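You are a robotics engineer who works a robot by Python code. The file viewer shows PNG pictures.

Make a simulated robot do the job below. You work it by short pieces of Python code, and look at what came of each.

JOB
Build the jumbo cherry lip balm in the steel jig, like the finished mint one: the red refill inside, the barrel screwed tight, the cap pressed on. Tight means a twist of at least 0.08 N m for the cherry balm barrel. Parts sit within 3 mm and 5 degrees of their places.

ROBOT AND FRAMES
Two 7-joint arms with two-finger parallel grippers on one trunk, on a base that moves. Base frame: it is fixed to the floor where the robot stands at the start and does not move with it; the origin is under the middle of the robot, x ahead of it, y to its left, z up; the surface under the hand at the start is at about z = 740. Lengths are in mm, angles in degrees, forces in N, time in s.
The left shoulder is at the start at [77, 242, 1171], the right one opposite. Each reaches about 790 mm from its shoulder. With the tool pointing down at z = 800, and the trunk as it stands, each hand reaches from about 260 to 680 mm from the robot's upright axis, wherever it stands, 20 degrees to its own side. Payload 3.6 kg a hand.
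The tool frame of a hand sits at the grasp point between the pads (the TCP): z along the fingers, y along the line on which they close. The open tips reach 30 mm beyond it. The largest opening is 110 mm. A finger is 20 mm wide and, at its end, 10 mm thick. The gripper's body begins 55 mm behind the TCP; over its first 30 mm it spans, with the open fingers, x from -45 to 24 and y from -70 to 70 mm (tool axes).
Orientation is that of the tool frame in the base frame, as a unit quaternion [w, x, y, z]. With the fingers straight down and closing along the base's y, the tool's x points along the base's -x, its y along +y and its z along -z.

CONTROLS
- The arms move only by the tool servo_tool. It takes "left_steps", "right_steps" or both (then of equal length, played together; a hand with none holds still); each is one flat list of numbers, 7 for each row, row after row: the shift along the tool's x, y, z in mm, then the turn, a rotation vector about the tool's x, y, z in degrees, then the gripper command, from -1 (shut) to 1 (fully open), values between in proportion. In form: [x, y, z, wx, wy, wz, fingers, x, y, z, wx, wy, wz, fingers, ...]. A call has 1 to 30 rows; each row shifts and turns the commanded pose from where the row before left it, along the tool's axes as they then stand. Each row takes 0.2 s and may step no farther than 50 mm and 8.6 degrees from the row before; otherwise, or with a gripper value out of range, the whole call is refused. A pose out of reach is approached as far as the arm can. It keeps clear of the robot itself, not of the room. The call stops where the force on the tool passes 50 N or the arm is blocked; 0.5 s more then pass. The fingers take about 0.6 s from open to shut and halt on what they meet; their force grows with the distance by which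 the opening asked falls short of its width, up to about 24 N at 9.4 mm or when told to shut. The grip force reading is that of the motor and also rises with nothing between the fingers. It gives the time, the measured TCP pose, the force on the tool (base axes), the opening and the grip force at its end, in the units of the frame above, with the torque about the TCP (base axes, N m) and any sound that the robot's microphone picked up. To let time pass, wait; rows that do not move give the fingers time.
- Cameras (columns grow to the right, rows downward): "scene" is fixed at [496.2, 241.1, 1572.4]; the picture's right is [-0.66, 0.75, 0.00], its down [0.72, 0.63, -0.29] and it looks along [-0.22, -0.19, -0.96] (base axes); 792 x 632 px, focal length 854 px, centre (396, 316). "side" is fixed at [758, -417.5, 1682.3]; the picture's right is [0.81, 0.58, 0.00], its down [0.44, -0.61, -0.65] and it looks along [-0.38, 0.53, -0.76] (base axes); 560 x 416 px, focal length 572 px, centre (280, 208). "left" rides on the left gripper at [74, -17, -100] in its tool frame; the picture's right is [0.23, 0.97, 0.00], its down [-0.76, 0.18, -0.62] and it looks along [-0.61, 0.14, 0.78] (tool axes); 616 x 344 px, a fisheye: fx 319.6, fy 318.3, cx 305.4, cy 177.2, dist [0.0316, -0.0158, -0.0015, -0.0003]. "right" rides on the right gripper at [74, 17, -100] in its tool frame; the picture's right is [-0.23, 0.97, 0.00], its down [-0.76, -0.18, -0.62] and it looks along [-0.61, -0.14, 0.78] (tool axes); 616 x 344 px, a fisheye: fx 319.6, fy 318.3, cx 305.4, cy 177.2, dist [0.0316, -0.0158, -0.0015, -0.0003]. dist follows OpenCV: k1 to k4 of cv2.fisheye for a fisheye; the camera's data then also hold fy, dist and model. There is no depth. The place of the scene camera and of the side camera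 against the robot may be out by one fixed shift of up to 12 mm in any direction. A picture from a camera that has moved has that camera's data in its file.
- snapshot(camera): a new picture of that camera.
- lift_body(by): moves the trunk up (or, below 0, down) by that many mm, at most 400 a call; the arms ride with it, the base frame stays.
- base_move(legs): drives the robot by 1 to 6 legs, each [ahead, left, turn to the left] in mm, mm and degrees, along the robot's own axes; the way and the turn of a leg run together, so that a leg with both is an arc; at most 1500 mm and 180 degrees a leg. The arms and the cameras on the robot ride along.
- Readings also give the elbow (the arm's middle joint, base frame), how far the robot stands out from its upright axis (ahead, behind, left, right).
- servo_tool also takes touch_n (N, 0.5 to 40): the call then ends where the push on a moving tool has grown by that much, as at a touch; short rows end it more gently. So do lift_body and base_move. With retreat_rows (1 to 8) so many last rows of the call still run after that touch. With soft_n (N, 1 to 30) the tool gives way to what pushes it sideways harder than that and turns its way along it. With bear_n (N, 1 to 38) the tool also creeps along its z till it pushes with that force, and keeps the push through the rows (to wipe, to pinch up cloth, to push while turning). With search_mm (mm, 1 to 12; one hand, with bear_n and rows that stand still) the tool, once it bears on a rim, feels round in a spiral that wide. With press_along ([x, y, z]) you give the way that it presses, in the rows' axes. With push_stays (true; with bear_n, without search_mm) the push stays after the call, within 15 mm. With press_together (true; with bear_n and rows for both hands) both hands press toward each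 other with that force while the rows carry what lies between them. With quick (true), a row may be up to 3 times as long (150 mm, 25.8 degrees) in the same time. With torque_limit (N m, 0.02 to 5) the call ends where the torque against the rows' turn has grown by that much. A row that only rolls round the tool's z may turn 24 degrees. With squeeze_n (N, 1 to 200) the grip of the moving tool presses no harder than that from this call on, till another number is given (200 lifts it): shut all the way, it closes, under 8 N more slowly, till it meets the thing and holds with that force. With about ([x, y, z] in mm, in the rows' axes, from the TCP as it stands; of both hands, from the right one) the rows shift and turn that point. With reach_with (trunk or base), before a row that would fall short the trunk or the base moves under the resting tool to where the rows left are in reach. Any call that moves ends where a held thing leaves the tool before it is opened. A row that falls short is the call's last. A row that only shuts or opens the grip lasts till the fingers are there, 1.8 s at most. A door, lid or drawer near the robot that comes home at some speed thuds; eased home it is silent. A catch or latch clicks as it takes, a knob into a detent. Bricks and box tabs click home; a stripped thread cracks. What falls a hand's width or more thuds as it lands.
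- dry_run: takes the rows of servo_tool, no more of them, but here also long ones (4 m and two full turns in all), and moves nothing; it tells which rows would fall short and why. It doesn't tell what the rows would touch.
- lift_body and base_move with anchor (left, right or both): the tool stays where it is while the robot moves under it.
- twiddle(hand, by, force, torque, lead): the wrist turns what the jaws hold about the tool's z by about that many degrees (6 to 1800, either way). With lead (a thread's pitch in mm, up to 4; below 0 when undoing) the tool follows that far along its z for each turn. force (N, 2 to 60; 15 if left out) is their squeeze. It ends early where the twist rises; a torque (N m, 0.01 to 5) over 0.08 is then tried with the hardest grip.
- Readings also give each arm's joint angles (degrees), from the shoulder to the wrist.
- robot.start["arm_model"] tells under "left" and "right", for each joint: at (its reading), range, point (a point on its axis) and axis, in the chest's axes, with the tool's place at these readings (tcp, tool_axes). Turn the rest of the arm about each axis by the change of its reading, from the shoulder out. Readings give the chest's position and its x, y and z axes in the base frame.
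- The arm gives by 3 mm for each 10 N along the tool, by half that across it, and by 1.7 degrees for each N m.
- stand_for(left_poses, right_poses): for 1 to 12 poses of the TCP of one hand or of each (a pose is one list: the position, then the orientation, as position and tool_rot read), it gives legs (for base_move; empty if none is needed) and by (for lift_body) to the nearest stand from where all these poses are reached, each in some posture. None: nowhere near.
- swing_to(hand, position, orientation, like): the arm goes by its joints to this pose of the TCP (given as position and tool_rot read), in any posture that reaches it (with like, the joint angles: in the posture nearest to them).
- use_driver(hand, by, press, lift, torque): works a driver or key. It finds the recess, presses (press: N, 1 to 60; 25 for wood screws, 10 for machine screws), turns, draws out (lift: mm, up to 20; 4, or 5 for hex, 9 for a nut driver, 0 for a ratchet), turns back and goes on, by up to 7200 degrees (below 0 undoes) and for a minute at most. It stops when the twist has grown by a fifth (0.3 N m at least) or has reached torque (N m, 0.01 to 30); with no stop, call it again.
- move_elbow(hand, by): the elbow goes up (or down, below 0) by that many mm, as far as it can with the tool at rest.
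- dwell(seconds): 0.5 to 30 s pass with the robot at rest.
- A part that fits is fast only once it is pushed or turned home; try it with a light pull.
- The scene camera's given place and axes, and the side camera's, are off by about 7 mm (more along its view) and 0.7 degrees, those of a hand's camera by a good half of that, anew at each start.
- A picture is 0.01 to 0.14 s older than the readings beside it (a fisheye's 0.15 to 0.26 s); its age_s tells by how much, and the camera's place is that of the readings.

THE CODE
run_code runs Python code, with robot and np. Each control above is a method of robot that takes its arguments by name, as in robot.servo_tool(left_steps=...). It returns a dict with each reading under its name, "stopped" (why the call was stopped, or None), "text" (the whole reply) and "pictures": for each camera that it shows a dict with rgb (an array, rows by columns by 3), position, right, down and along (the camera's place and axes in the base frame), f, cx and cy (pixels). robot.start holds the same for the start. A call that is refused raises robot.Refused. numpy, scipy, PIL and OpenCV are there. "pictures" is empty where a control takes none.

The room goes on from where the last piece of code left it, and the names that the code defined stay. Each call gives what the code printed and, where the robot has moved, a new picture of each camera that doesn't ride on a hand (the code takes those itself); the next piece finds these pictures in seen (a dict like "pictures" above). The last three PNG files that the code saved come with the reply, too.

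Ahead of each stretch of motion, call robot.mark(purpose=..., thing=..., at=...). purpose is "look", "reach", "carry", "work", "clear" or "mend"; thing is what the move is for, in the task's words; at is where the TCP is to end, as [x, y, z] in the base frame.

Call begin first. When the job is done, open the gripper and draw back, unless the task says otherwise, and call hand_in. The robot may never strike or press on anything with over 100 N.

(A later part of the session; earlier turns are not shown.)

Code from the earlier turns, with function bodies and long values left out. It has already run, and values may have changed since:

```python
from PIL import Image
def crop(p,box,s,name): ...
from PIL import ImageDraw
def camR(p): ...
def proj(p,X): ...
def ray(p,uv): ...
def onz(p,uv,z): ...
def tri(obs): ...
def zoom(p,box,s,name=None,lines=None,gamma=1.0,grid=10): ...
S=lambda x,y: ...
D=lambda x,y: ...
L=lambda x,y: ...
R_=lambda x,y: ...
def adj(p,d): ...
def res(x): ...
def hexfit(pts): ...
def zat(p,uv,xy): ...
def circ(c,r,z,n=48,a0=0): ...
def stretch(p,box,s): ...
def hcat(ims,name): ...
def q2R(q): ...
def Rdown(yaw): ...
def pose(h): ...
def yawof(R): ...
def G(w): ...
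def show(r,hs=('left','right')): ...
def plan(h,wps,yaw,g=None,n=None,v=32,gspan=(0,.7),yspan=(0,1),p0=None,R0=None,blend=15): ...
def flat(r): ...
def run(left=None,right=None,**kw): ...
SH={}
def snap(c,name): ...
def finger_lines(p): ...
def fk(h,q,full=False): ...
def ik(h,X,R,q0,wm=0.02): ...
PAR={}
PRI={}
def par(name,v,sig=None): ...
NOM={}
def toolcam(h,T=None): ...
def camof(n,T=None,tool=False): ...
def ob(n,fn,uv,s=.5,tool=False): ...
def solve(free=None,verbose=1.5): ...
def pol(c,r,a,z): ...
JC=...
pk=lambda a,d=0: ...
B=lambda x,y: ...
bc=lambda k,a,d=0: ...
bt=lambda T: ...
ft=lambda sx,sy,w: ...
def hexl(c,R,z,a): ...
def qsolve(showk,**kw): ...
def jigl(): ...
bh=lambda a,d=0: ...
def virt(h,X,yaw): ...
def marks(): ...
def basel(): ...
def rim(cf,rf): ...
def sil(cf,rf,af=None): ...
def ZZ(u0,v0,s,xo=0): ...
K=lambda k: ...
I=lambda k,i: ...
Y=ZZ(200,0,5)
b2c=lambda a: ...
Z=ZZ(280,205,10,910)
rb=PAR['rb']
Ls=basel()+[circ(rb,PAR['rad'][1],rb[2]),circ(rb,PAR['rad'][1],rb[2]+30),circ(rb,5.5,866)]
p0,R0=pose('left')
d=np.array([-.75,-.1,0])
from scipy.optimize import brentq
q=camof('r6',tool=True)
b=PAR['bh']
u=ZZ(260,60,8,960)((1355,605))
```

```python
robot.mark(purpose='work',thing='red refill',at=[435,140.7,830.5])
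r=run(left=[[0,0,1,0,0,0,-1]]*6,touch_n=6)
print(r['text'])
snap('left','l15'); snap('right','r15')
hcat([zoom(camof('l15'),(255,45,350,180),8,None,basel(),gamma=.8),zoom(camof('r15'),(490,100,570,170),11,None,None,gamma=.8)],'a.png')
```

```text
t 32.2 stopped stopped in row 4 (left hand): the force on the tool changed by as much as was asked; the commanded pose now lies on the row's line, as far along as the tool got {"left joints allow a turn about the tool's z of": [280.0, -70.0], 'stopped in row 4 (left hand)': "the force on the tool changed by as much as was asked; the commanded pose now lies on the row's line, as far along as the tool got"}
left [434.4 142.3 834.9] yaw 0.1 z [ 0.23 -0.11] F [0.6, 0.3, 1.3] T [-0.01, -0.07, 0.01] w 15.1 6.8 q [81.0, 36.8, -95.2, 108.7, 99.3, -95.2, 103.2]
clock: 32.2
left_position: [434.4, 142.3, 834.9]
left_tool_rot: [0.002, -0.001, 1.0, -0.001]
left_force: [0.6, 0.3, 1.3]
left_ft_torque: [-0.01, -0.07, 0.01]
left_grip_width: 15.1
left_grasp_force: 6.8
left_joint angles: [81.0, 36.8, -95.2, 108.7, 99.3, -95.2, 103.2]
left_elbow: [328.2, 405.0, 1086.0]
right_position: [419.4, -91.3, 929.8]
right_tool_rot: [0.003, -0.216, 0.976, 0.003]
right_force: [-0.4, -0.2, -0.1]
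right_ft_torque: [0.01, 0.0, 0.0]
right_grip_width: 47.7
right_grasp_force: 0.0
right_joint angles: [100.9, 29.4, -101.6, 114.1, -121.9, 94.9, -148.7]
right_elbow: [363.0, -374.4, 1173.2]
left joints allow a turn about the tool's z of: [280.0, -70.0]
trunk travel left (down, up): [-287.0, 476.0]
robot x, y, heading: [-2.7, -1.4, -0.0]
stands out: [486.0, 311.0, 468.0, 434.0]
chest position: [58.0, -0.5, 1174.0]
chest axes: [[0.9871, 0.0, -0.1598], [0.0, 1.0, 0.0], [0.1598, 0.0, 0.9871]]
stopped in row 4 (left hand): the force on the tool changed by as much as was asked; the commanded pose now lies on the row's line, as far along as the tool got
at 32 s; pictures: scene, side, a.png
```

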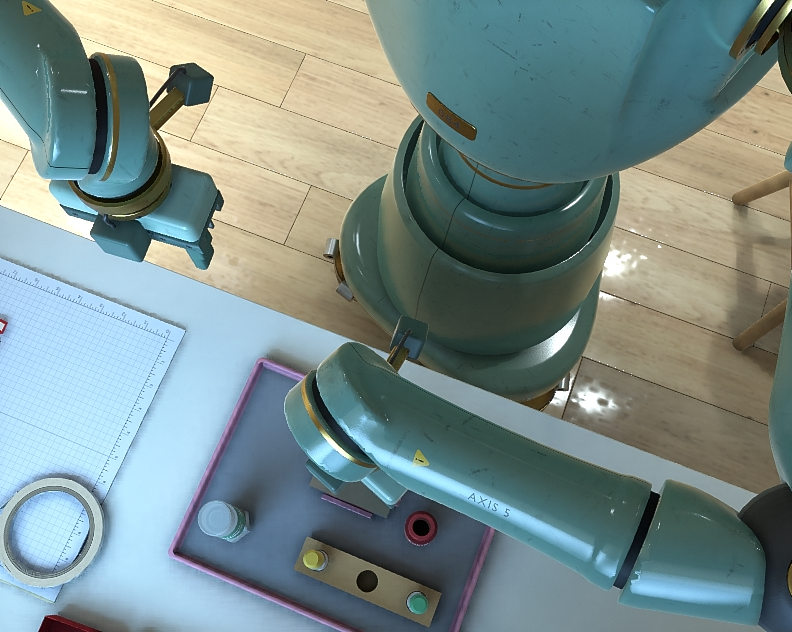

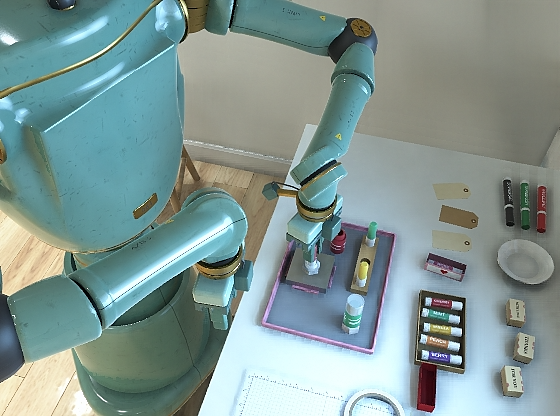

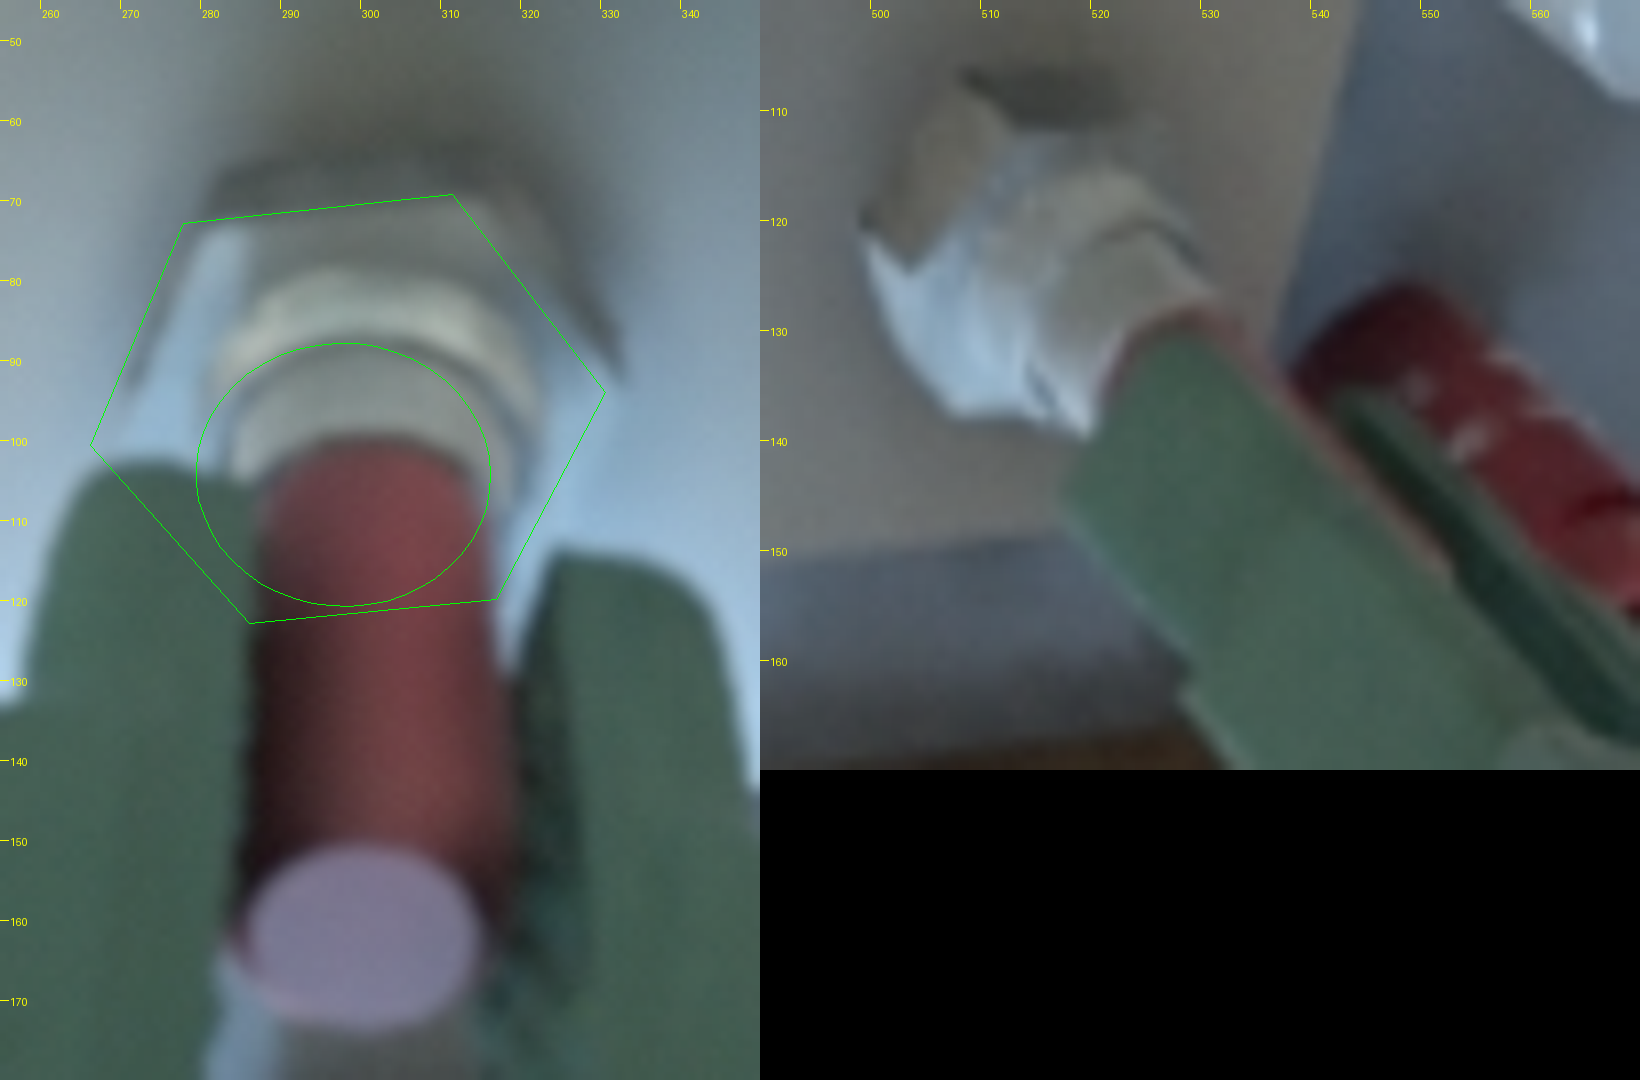

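```python
for k in ('left0','l9','l10','l11','l12','l13','l14','l15','right0','r3','r4','r5','r6','r7','r8','r13','r14','r15'):
    p=SH[k];print(k,p['tcp'],p['position'],p['R'].inv().apply(p['position']-p['tcp']),PAR.get('d_'+k,np.zeros(6))[:3], p['position']-p['tcp']-p['R'].apply(NOM[p['cam']][0]))
def avg(ks): 
    return dict(rgb=np.mean([SH[k]['rgb'].astype(float) for k in ks],0))
def st2(p,box,s,pc=(45,99)):
    a=p['rgb'][box[1]:box[3],box[0]:box[2]].astype(float); h,w=a.shape[:2]; c=a[h//3:2*h//3,w//3:2*w//3].reshape(-1,3); m=np.median(c,0)
    a=np.clip(128+(a-m)*7,0,255); im=Image.fromarray(a.astype(np.uint8)); return im.resize((im.width*s,im.height*s),Image.BICUBIC)
snap('scene','s15')
hcat([st2(avg(['scene0','s1','s4','s8','s10','s15']),(192,495,242,545),14),st2(avg(['side0','d1','d3','d6','d8','d13']),(340,288,372,320),20)],'a.png')
hcat([st2(SH['l10'],(40,115,115,185),8),st2(SH['l9'],(95,68,155,122),10),st2(SH['right0'],(402,116,444,156),13)],'b.png')
c=PAR['rtop'];zr=PAR['zrack'][0]
Ls=[circ(c,9.8,zr),circ(c,9.8,zr-10)]
hcat([zoom(camof('s15'),(350,565,385,600),16,None,Ls,gamma=.5),zoom(camof('r13'),(505,165,540,195),16,None,Ls,gamma=.4),zoom(camof('l13'),(350,155,390,195),14,None,Ls,gamma=.4)],'c.png')
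```

```text
left0 [ 412.5  340.  1031. ] [ 338.3  321.  1130. ] [ 74.24 -18.85 -99.  ] [-0.25 -0.08 -0.43] [-0.23 -1.85 -1.  ]
l9 [507.9 221.7 945.6] [ 435.1  204.  1044.6] [ 72.4  -17.5  -99.33] [ 0.18  0.32 -0.19] [ 1.6  -0.5  -0.67]
l10 [513.4 216.6 862.9] [441.6 200.2 962.6] [ 72.2  -16.6  -99.38] [ 0.16 -0.07  0.12] [ 1.8   0.4  -0.63]
l11 [513.3 216.  822.4] [441.6 199.6 923.5] [  72.1   -16.6  -100.78] [0.48 0.22 0.37] [1.9  0.4  0.77]
l12 [512.8 216.1 822.1] [439.8 198.9 923. ] [  73.44  -16.85 -100.64] [0. 0. 0.] [0.57 0.15 0.64]
l13 [434.  140.5 868.1] [361.3 124.6 968.7] [  72.53  -15.96 -100.71] [1.7 0.2 0.8] [1.47 1.05 0.71]
l14 [435.2 141.  835.2] [361.  123.9 934.3] [ 74.04 -17.15 -99.21] [0. 0. 0.] [-0.03 -0.15 -0.79]
l15 [434.4 142.3 834.9] [359.8 124.8 932.8] [ 74.24 -17.55 -98.16] [0. 0. 0.] [-0.23 -0.55 -1.84]
right0 [ 410.5  -26.4 1048.4] [ 337.1   -8.1 1148.4] [  73.4   18.3 -100. ] [-0.2  -0.4  -0.05] [0.6 1.3 0. ]
r3 [455.6  56.6 834.8] [379.8  57.4 933.5] [ 73.82  18.18 -98.53] [-0.24 -0.93 -0.41] [-0.09  1.19 -1.47]
r4 [510.9  76.8 801.2] [435.1  73.5 900. ] [ 73.83  17.31 -98.83] [-0.8  -0.34 -0.28] [ 0.08  0.34 -1.17]
r5 [510.5  76.1 788.3] [433.9  72.2 888. ] [  74.14   18.03 -100.  ] [0. 0. 0.] [-0.43  0.94  0.  ]
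r6 [433.9 141.9 811.8] [364.2 172.7 911.2] [ 74.7   17.41 -99.01] [-0.07 -0.15 -0.59] [-0.62  0.53 -0.98]
r7 [433.9 140.2 796.2] [364.6 172.2 896.3] [  74.04   18.82 -100.05] [0. 0. 0.] [0.29 1.79 0.05]
r8 [419.3 -91.6 930. ] [ 343.9 -104.9 1030.1] [  73.06   20.17 -100.69] [-0.19  0.84  0.6 ] [-0.49  3.27  0.71]
r13 [419.5 -91.2 929.8] [ 344.3 -103.8 1030.2] [  72.77   20.77 -100.83] [-0.23  0.43  0.04] [-0.48  3.93  0.86]
r14 [419.4 -91.2 929.8] [ 344.2 -103.8 1030.2] [  72.77   20.77 -100.83] [0. 0. 0.] [-0.48  3.93  0.86]
r15 [419.4 -91.3 929.8] [ 344.3 -103.8 1030.2] [  72.64   20.82 -100.83] [0. 0. 0.] [-0.38  4.03  0.86]
at 32 s; pictures: a.png, b.png, c.png
```

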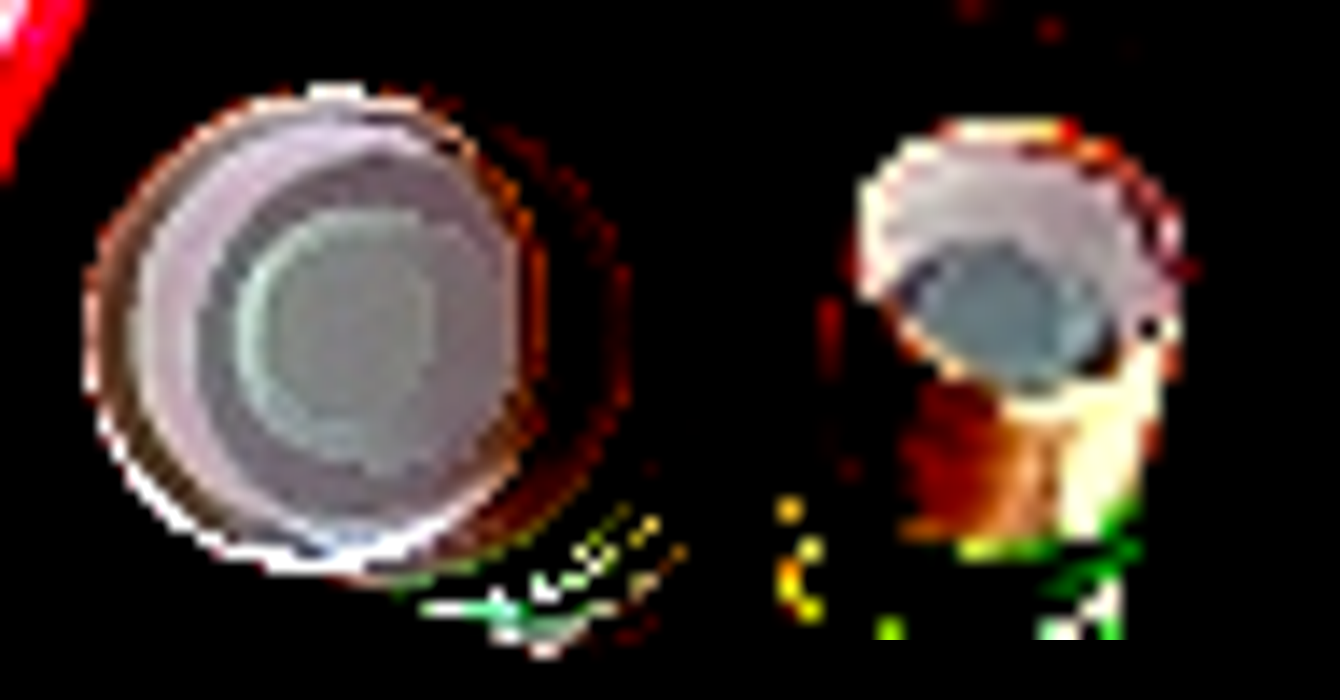

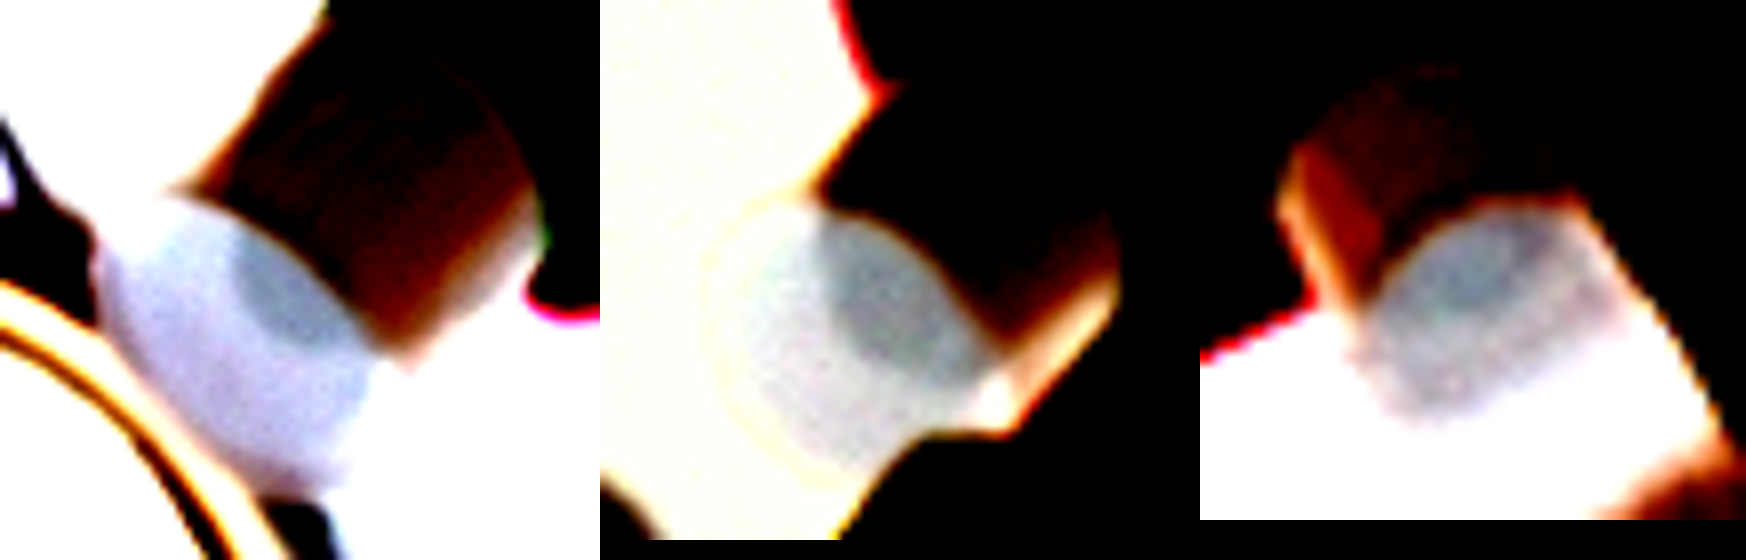

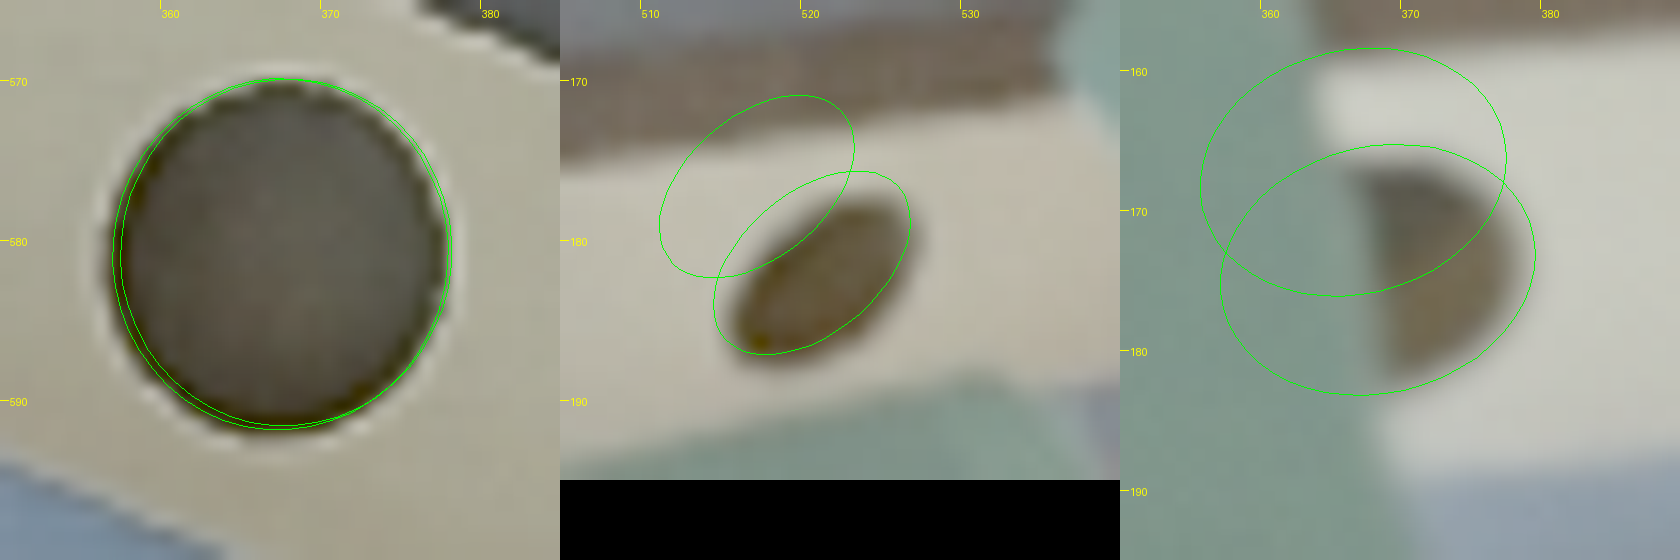

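```python
# average the two independent position readings of each hand picture
def fixshot(p):
    if 'tcp' in p and 'tcp_raw' not in p:
        p['tcp_raw']=p['tcp']; p['tcp']=(p['tcp']+p['position']-p['R'].apply(NOM[p['cam']][0]))/2
SH.pop('v',None)
for p in SH.values(): fixshot(p)
_snap=snap
def snap(c,name):
    p=_snap(c,name); fixshot(p); return p
for k in PRI:
    if k.startswith('d_'): PRI[k]=(np.zeros(6),np.array([.55]*3+[.12]*3))
Z=ZZ(255,45,8)
for a,u in[(-90,(115,447)),(90,(625,388)),(-150,(208,230))]: ob('l15',b2c(a),Z(u),1)
par('rt2',[435,140.7,832]); ob('l15','rt2',Z((365,937)))
ob('l15',sil(K('rt2'),I('rad',1)),Z((232,460),(503,440)),.5)
ob('r15',sil(K('rt2'),lambda T:7.5),ZZ(490,100,11,760)((1260,350),(1440,555)),.5)
for a,u in[(-90,(912,275)),(-30,(958,418))]: ob('r15',b2c(a),ZZ(490,100,11,760)(u),.7)
qsolve(['b1','b2','rb','rt2','rad','cam_left','cam_right','d_l13','d_l15','jig','minttop','zref','zrack','barreltop','captop','fing'])
m=PAR['minttop']
print('scene',m[2]-zat(camof('scene0'),ZZ(192,495,14)((347,325)),m[:2])[2],m[2]-zat(camof('scene0'),ZZ(192,495,14)((313,323)),m[:2])[2])
def ov(im,n,box,s,Ls,cols):
    d=ImageDraw.Draw(im)
    for Lx,c in zip(Ls,cols): d.line([tuple(q) for q in (proj(camof(n),Lx)-box[:2])*s],fill=c,width=1)
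    return im
Ls=[circ(m,14.5,m[2]),circ(m,5.5,m[2]-7),circ(m,7.5,m[2]-9),circ(m,5.5,m[2]-11),circ(m,7.5,m[2]-13),circ(m,12,m[2]-16)];cols=['blue','red','red','lime','lime','black']
def both(n,box,s,p=None): return ov(st2(p or SH[n],box,s),n,box,s,Ls,cols)
hcat([both('scene0',(192,495,242,545),14,avg(['scene0','s1','s4','s8','s10','s15'])),both('side0',(340,288,372,320),20,avg(['side0','d1','d3','d6','d8','d13']))],'a.png')
hcat([both('l10',(40,115,115,185),8),both('l9',(95,68,155,122),10),both('right0',(402,116,444,156),13)],'b.png')
zf=PAR['b1'][2]-PAR['b1'][5]
zoom(camof('l10'),(40,60,160,190),8,'c.png',[circ(m,15,zf),circ(m,15,m[2]-26),circ(m,15,m[2])],gamma=.8)
print('mint top over neck top',m[2]-PAR['b1'][2],' red top over neck top',PAR['rt2'][2]-PAR['b2'][2])
```

```text
cost 70.41754943770218 501
cam_left [1.08 1.9  1.59 0.06 0.31 0.15] +- [0.39 1.   1.22 0.16 0.13 0.1 ]
cam_right [-1.27  2.26  2.04  0.02  0.01  0.02] +- [0.33 0.98 1.2  0.14 0.11 0.09]
jig [435.07 141.19 760.89  19.57  56.59  18.21   8.4 ] +- [0.45 0.29 1.55 0.14 0.17 0.12 0.59]
zref [819.55] +- [1.57]
zrack [756.14] +- [1.68]
barreltop [446.12 223.15 796.06] +- [0.53 0.47 1.6 ]
captop [381.91 205.48 770.23] +- [0.6  0.59 1.77]
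minttop [561.19  85.17 832.07] +- [0.65 0.47 1.65]
b1 [510.3   77.26 773.8   16.16  17.98   9.92  19.5 ] +- [0.55 0.32 1.59 0.3  0.1  0.31 0.45]
fing [ 9.61 29.55  0.72] +- [0.12 1.52 0.2 ]
b2 [434.97 141.13 781.73] +- [0.49 0.35 1.6 ]
rb [435.91 141.19 795.  ] +- [0.5  0.38 1.62]
rad [9.38 9.36] +- [0.15 0.14]
d_l13 [ 1.09  0.18  0.42 -0.02 -0.04  0.03] +- [0.41 0.34 0.56 0.11 0.12 0.12]
d_l15 [ 0.51 -0.56  0.38  0.   -0.01 -0.  ] +- [0.49 0.42 0.69 0.1  0.1  0.1 ]
rt2 [434.98 141.55 832.48] +- [0.83 0.51 1.94]
scene 6.195112639467766 -3.4612984942940557
mint top over neck top 58.27565129060076  red top over neck top 50.755372616938644
at 32 s; pictures: a.png, b.png, c.png
```

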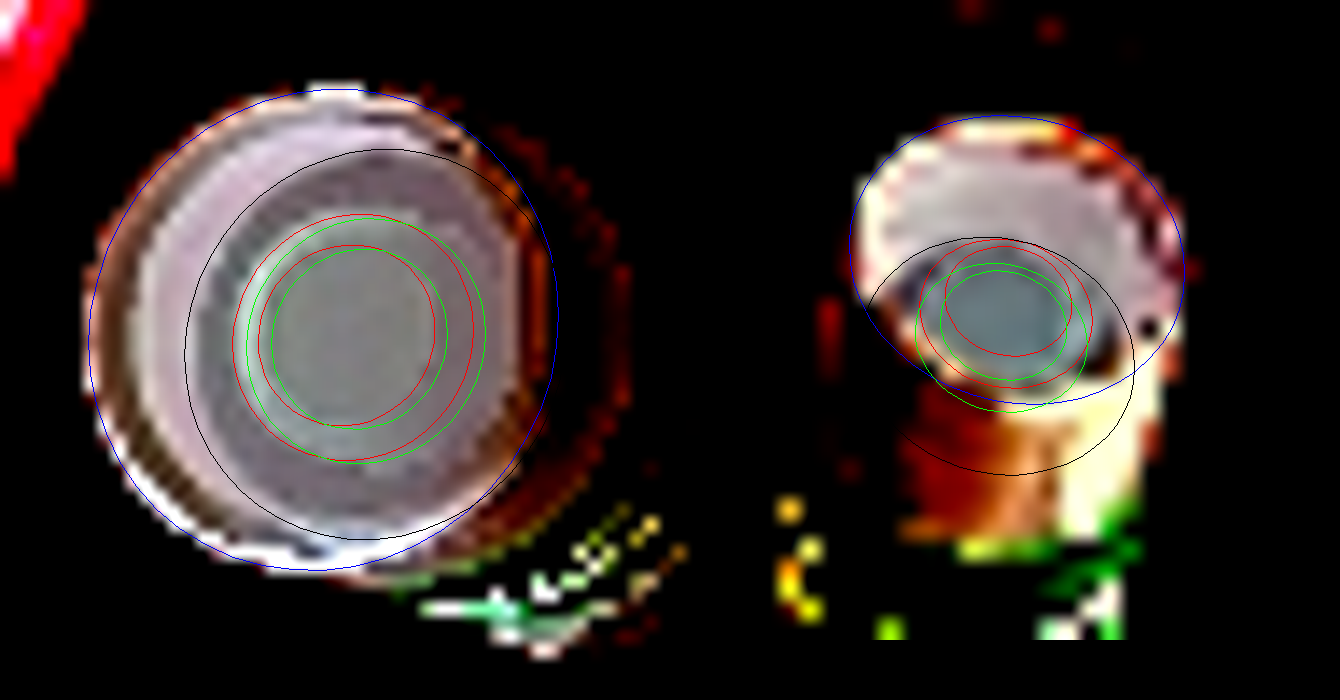

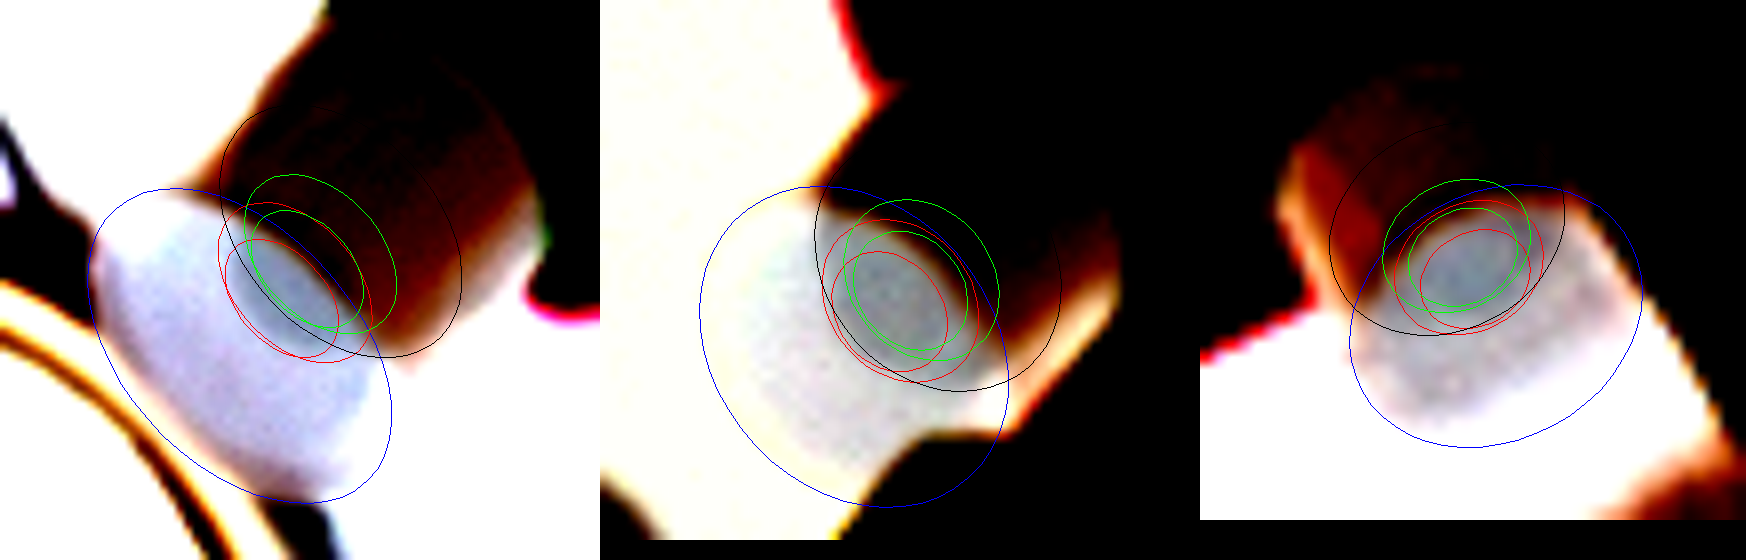

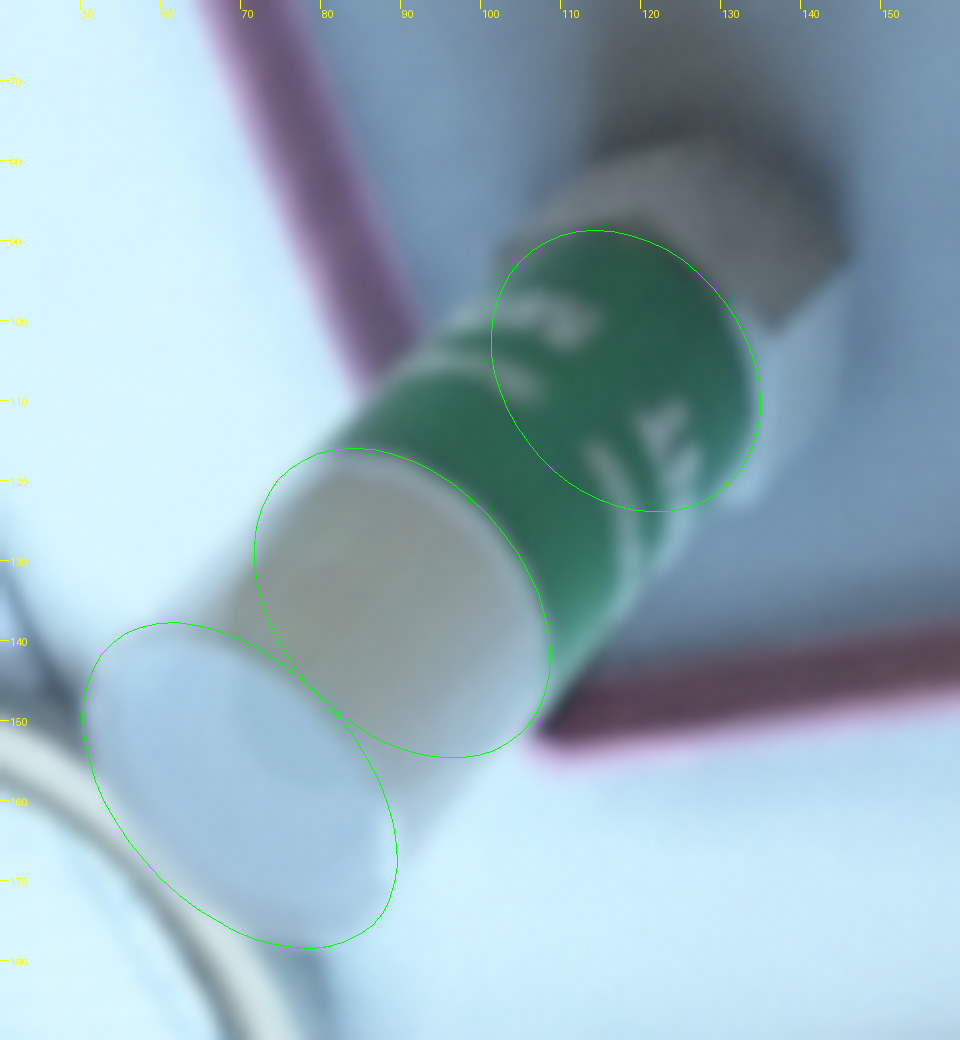

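```python
bt_=PAR['barreltop']
p0,R0=pose('left'); p0=np.array([434.8,141.5,834.4])
rows=plan('left',[[p0[0],p0[1],880],[bt_[0],bt_[1],880],[bt_[0],bt_[1],838]],55,blend=22,v=22,yspan=(.1,.95),p0=p0,R0=R0); rows[:,6]=G(48)
dr=robot.dry_run(left_steps=flat(np.vstack([rows,[0,0,43,0,0,0,0]])))['text']; print(dr,len(rows)); assert 'every row' in dr
robot.mark(purpose='clear',thing='red refill',at=[435,141,880])
r=run(left=[[0,0,0,0,0,0,G(48)]],squeeze_n=20)
robot.mark(purpose='reach',thing='cherry balm barrel',at=[446,223,795.5])
r=run(left=rows)
snap('left','l16'); snap('right','r16'); snap('scene','s16'); snap('side','d16')
def barl(c): return [circ(c,8.2,c[2]),circ(c,12,c[2]),circ(c,14.7,c[2]-10.5),circ(c,14.7,c[2]-52)]
Ls=barl(bt_)+jigl()[1:]+[circ(PAR['rt2'],5.5,PAR['rt2'][2])]+basel()
zoom(camof('l16'),(60,0,420,200),5,'a.png',Ls,gamma=.8)
hcat([zoom(camof('r16'),(470,70,600,200),7,None,Ls,gamma=.8),zoom(camof('s16'),(330,430,400,500),10,None,Ls,gamma=.8)],'b.png')
```

```text
every row is in reach 13
t 32.7 stopped None {'left_mean force': [0.27, 0.16, 0.48], 'right_mean force': [0.01, 0.36, -0.14], "left joints allow a turn about the tool's z of": [280.0, -70.0]}
left [433.8 141.5 833.3] yaw 0.1 z [ 0.23 -0.11] F [-0.2, -0.5, -0.1] T [0.02, 0.0, 0.01] w 48.0 0.0 q [81.0, 36.8, -95.2, 108.6, 99.2, -95.2, 103.1]
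t 35.6 stopped None {"left joints allow a turn about the tool's z of": [320.0, -30.0]}
left [446.3 222.3 837. ] yaw 54.8 z [-0.21  0.41] F [0.4, 0.4, 0.2] T [0.0, 0.0, 0.04] w 48.0 0.1 q [84.5, 48.3, -98.3, 108.9, 100.8, -90.3, 144.8]
at 36 s; pictures: scene, side, a.png, b.png
```

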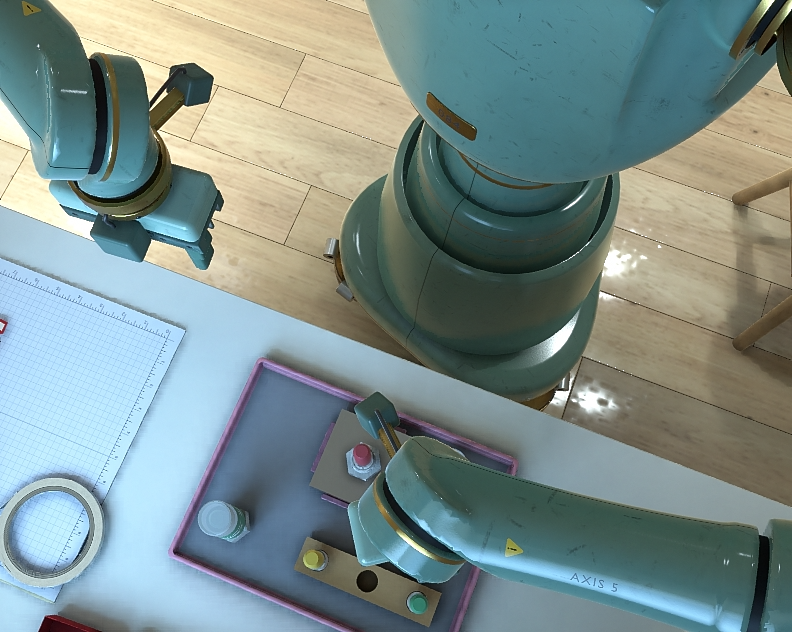

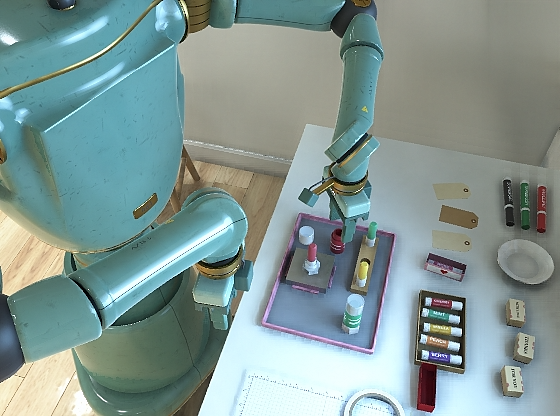

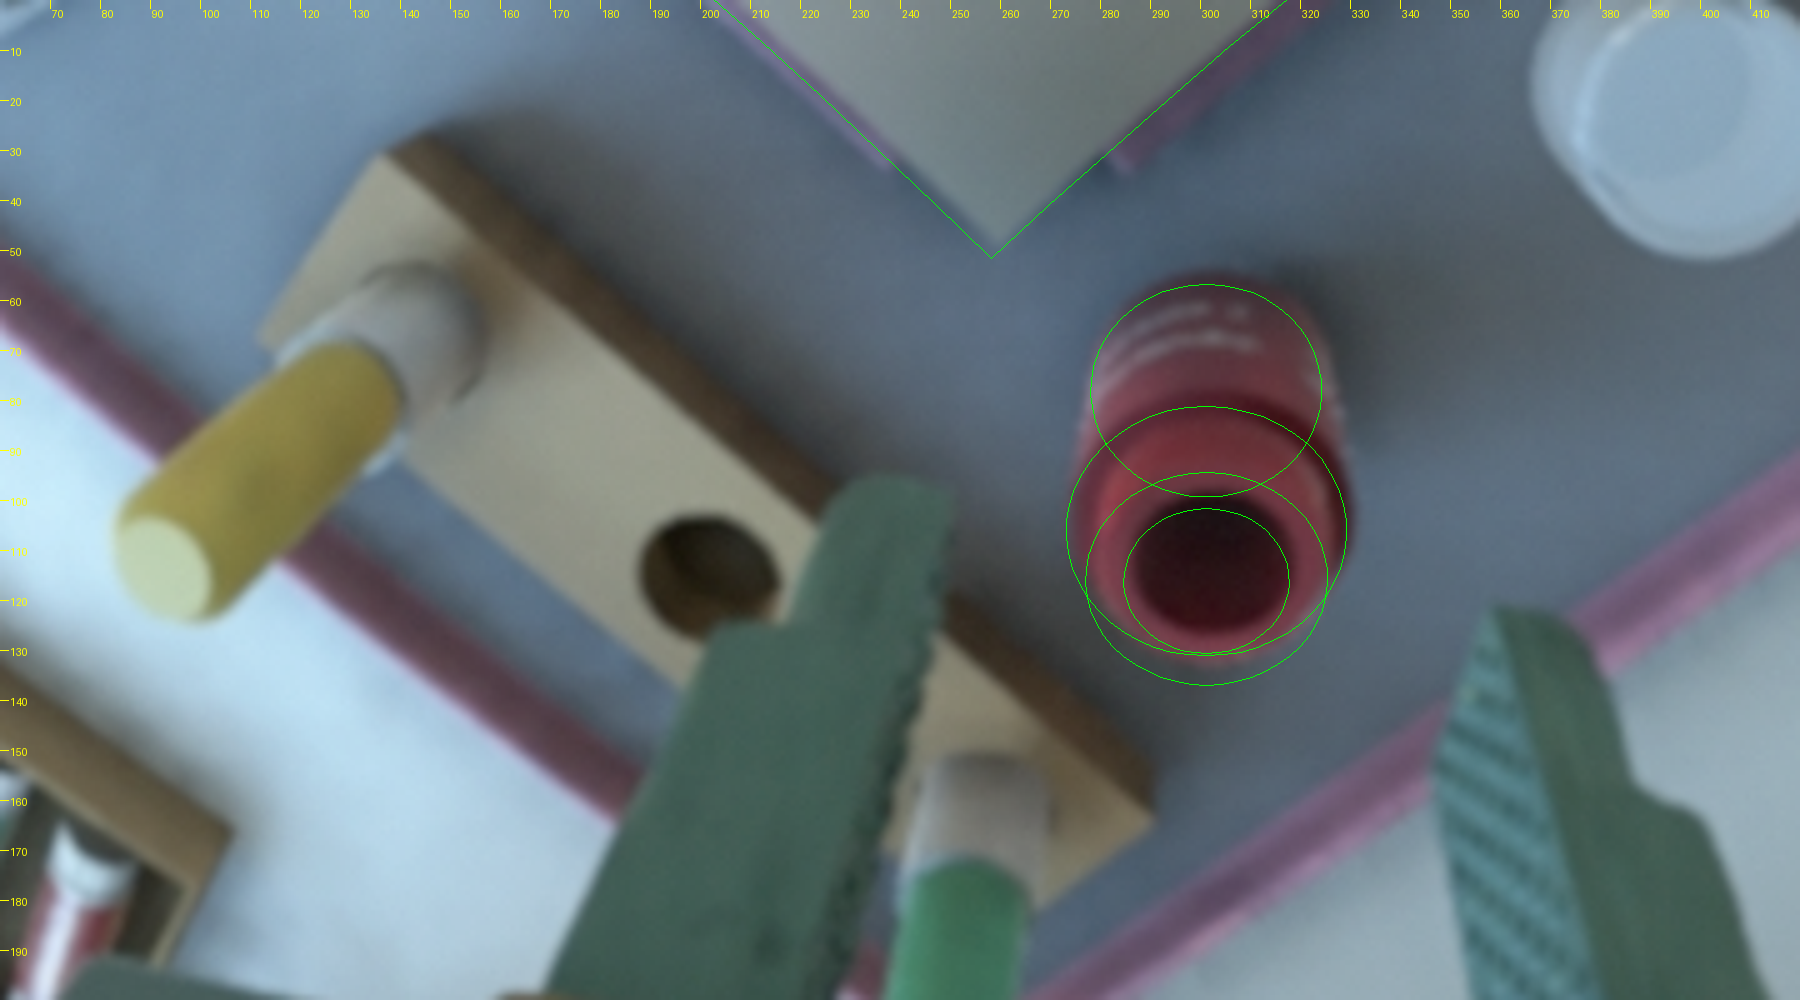

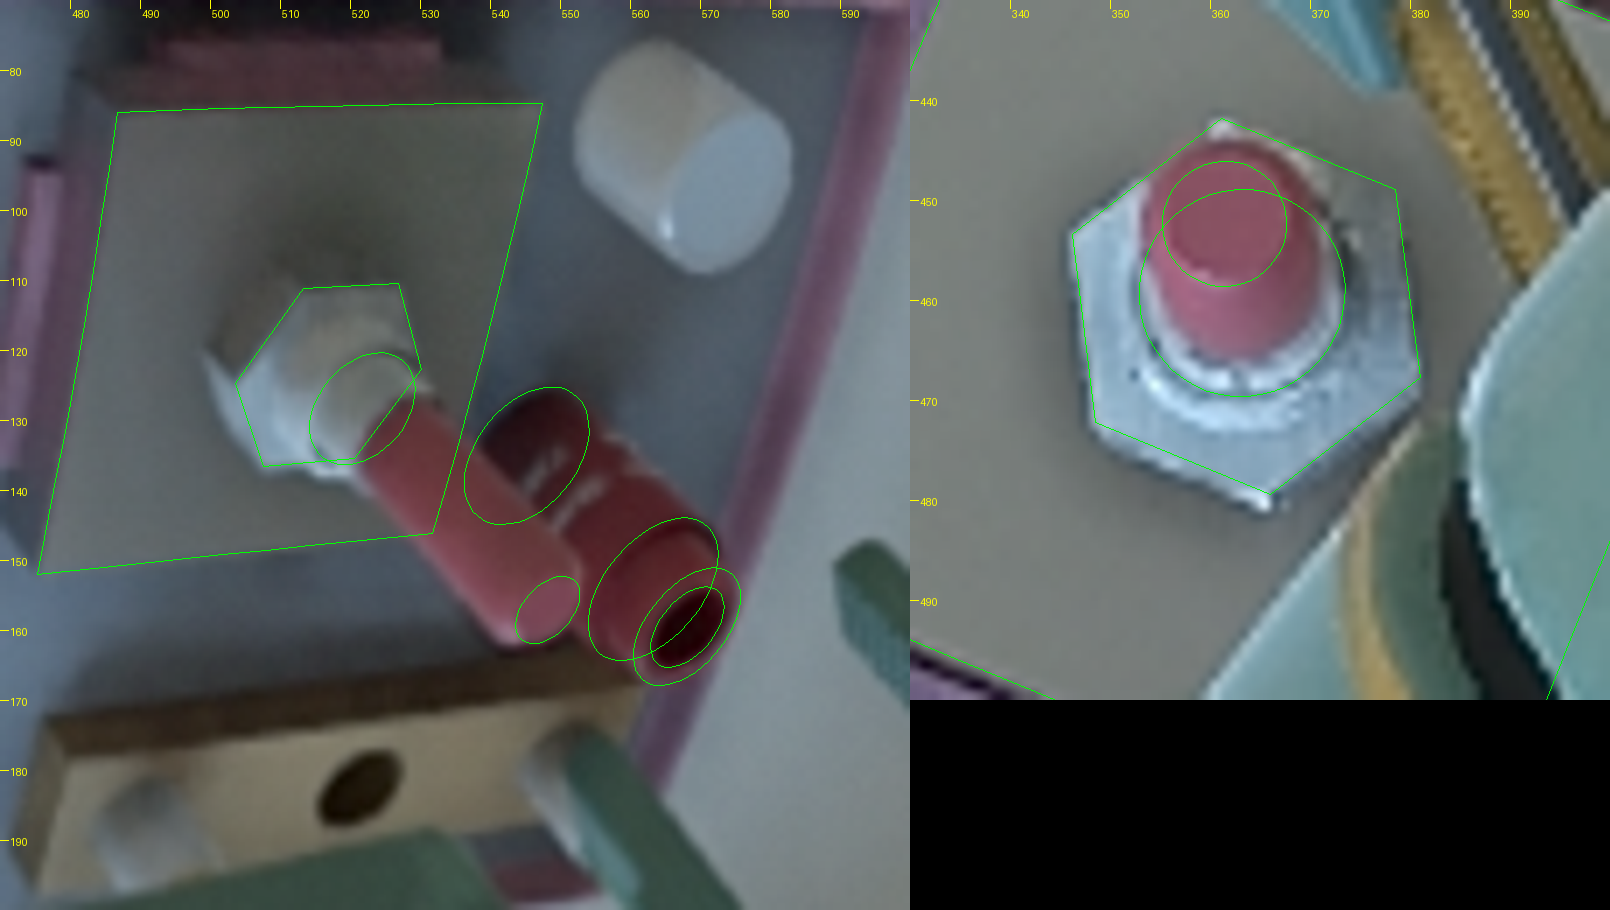

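```python
Z=ZZ(60,0,5)
for k,u in dict(jigC=(997,249),rackA=(381,150),rackB=(1157,823),ytop=(167,568),barreltop=(1214,562)).items(): ob('l16',JC[k],Z(u),.6)
par('bar',[14.7,10.5,51.5,12],[.5,1.5,2,.5]) # body radius, neck height, length, neck radius
par('capr',[14.7],[.5])
dz=lambda k,i:(lambda T:T[k][:3]-[0,0,T['bar'][i]])
ob('l16',rim(dz('barreltop',2),I('bar',0)),Z((1130,305),(1170,277),(1215,269),(1265,280),(1305,310)),.5)
ob('l16',rim(dz('barreltop',1),I('bar',0)),Z((1090,465),(1130,420),(1215,394),(1290,412),(1340,465),(1354,520)),.5)
ob('l16',rim(K('captop'),I('capr',0)),Z((1600,205),(1650,248),(1705,259),(1760,248),(1790,230)),.5)
Z=ZZ(470,70,7)
par('rt3',PAR['rt2']); ob('r16','rt3',Z((547,609))); ob('s16','rt3',ZZ(330,430,10,910)((1231,218)))
for k,u in dict(jigA=(113,110),jigB=(543,103),jigD=(38,570),captop=(730,193),barreltop=(687,628)).items(): ob('r16',JC[k],Z(u),.7)
Z=ZZ(490,0,6)
ob('r3',rim(dz('barreltop',2),I('bar',0)),Z((181,535),(195,470),(240,412),(290,391)),.4)
ob('r3',rim(dz('barreltop',1),I('bar',0)),Z((510,539),(560,570),(450,565),(400,635)),.5)
qsolve(['b2','rt3','bar','cam_left','d_l16','barreltop','captop','capr','b1','fing'])
q=camof('l16'); bt_=PAR['barreltop']; print(q['R'].inv().apply(bt_-q['tcp']))
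r=run(left=plan('left',[bt_+[0,0,-1]],55,v=14,p0=q['tcp'],R0=q['R']))
snap('left','l17'); q=camof('l17')
hcat([zoom(q,(220,40,390,200),6,None,barl(bt_)+jigl()[1:]+finger_lines(q),gamma=.8),zoom(q,(255,60,350,190),8,gamma=.7)],'a.png')
```

```text
cost 79.96670799938727 566
cam_left [1.1  1.84 1.49 0.02 0.29 0.16] +- [0.38 0.98 1.2  0.15 0.13 0.1 ]
barreltop [445.82 222.7  796.  ] +- [0.46 0.41 1.58]
captop [381.81 205.28 770.07] +- [0.51 0.54 1.7 ]
b1 [510.37  77.18 773.66  16.21  17.99   9.91  19.49] +- [0.51 0.31 1.58 0.3  0.1  0.31 0.45]
fing [ 9.62 29.51  0.72] +- [0.12 1.51 0.19]
b2 [434.97 141.03 781.57] +- [0.45 0.35 1.59]
d_l16 [ 0.88  0.43  1.27  0.01 -0.01 -0.02] +- [0.39 0.39 0.54 0.09 0.1  0.09]
bar [14.71  9.64 51.74 12.  ] +- [0.22 0.48 0.54 0.5 ]
capr [14.61] +- [0.33]
rt3 [434.51 141.42 832.42] +- [0.55 0.54 1.67]
[ 0.87  0.77 42.52]
t 37.1 stopped None {"left joints allow a turn about the tool's z of": [310.0, -30.0]}
left [445.9 222.4 794.2] yaw 55.0 z [ 0.21 -0.15] F [0.9, 1.1, 0.3] T [-0.02, 0.0, 0.01] w 48.0 0.1 q [78.9, 46.9, -98.6, 105.0, 94.1, -84.7, 142.1]
at 37 s; pictures: scene, side, a.png
```

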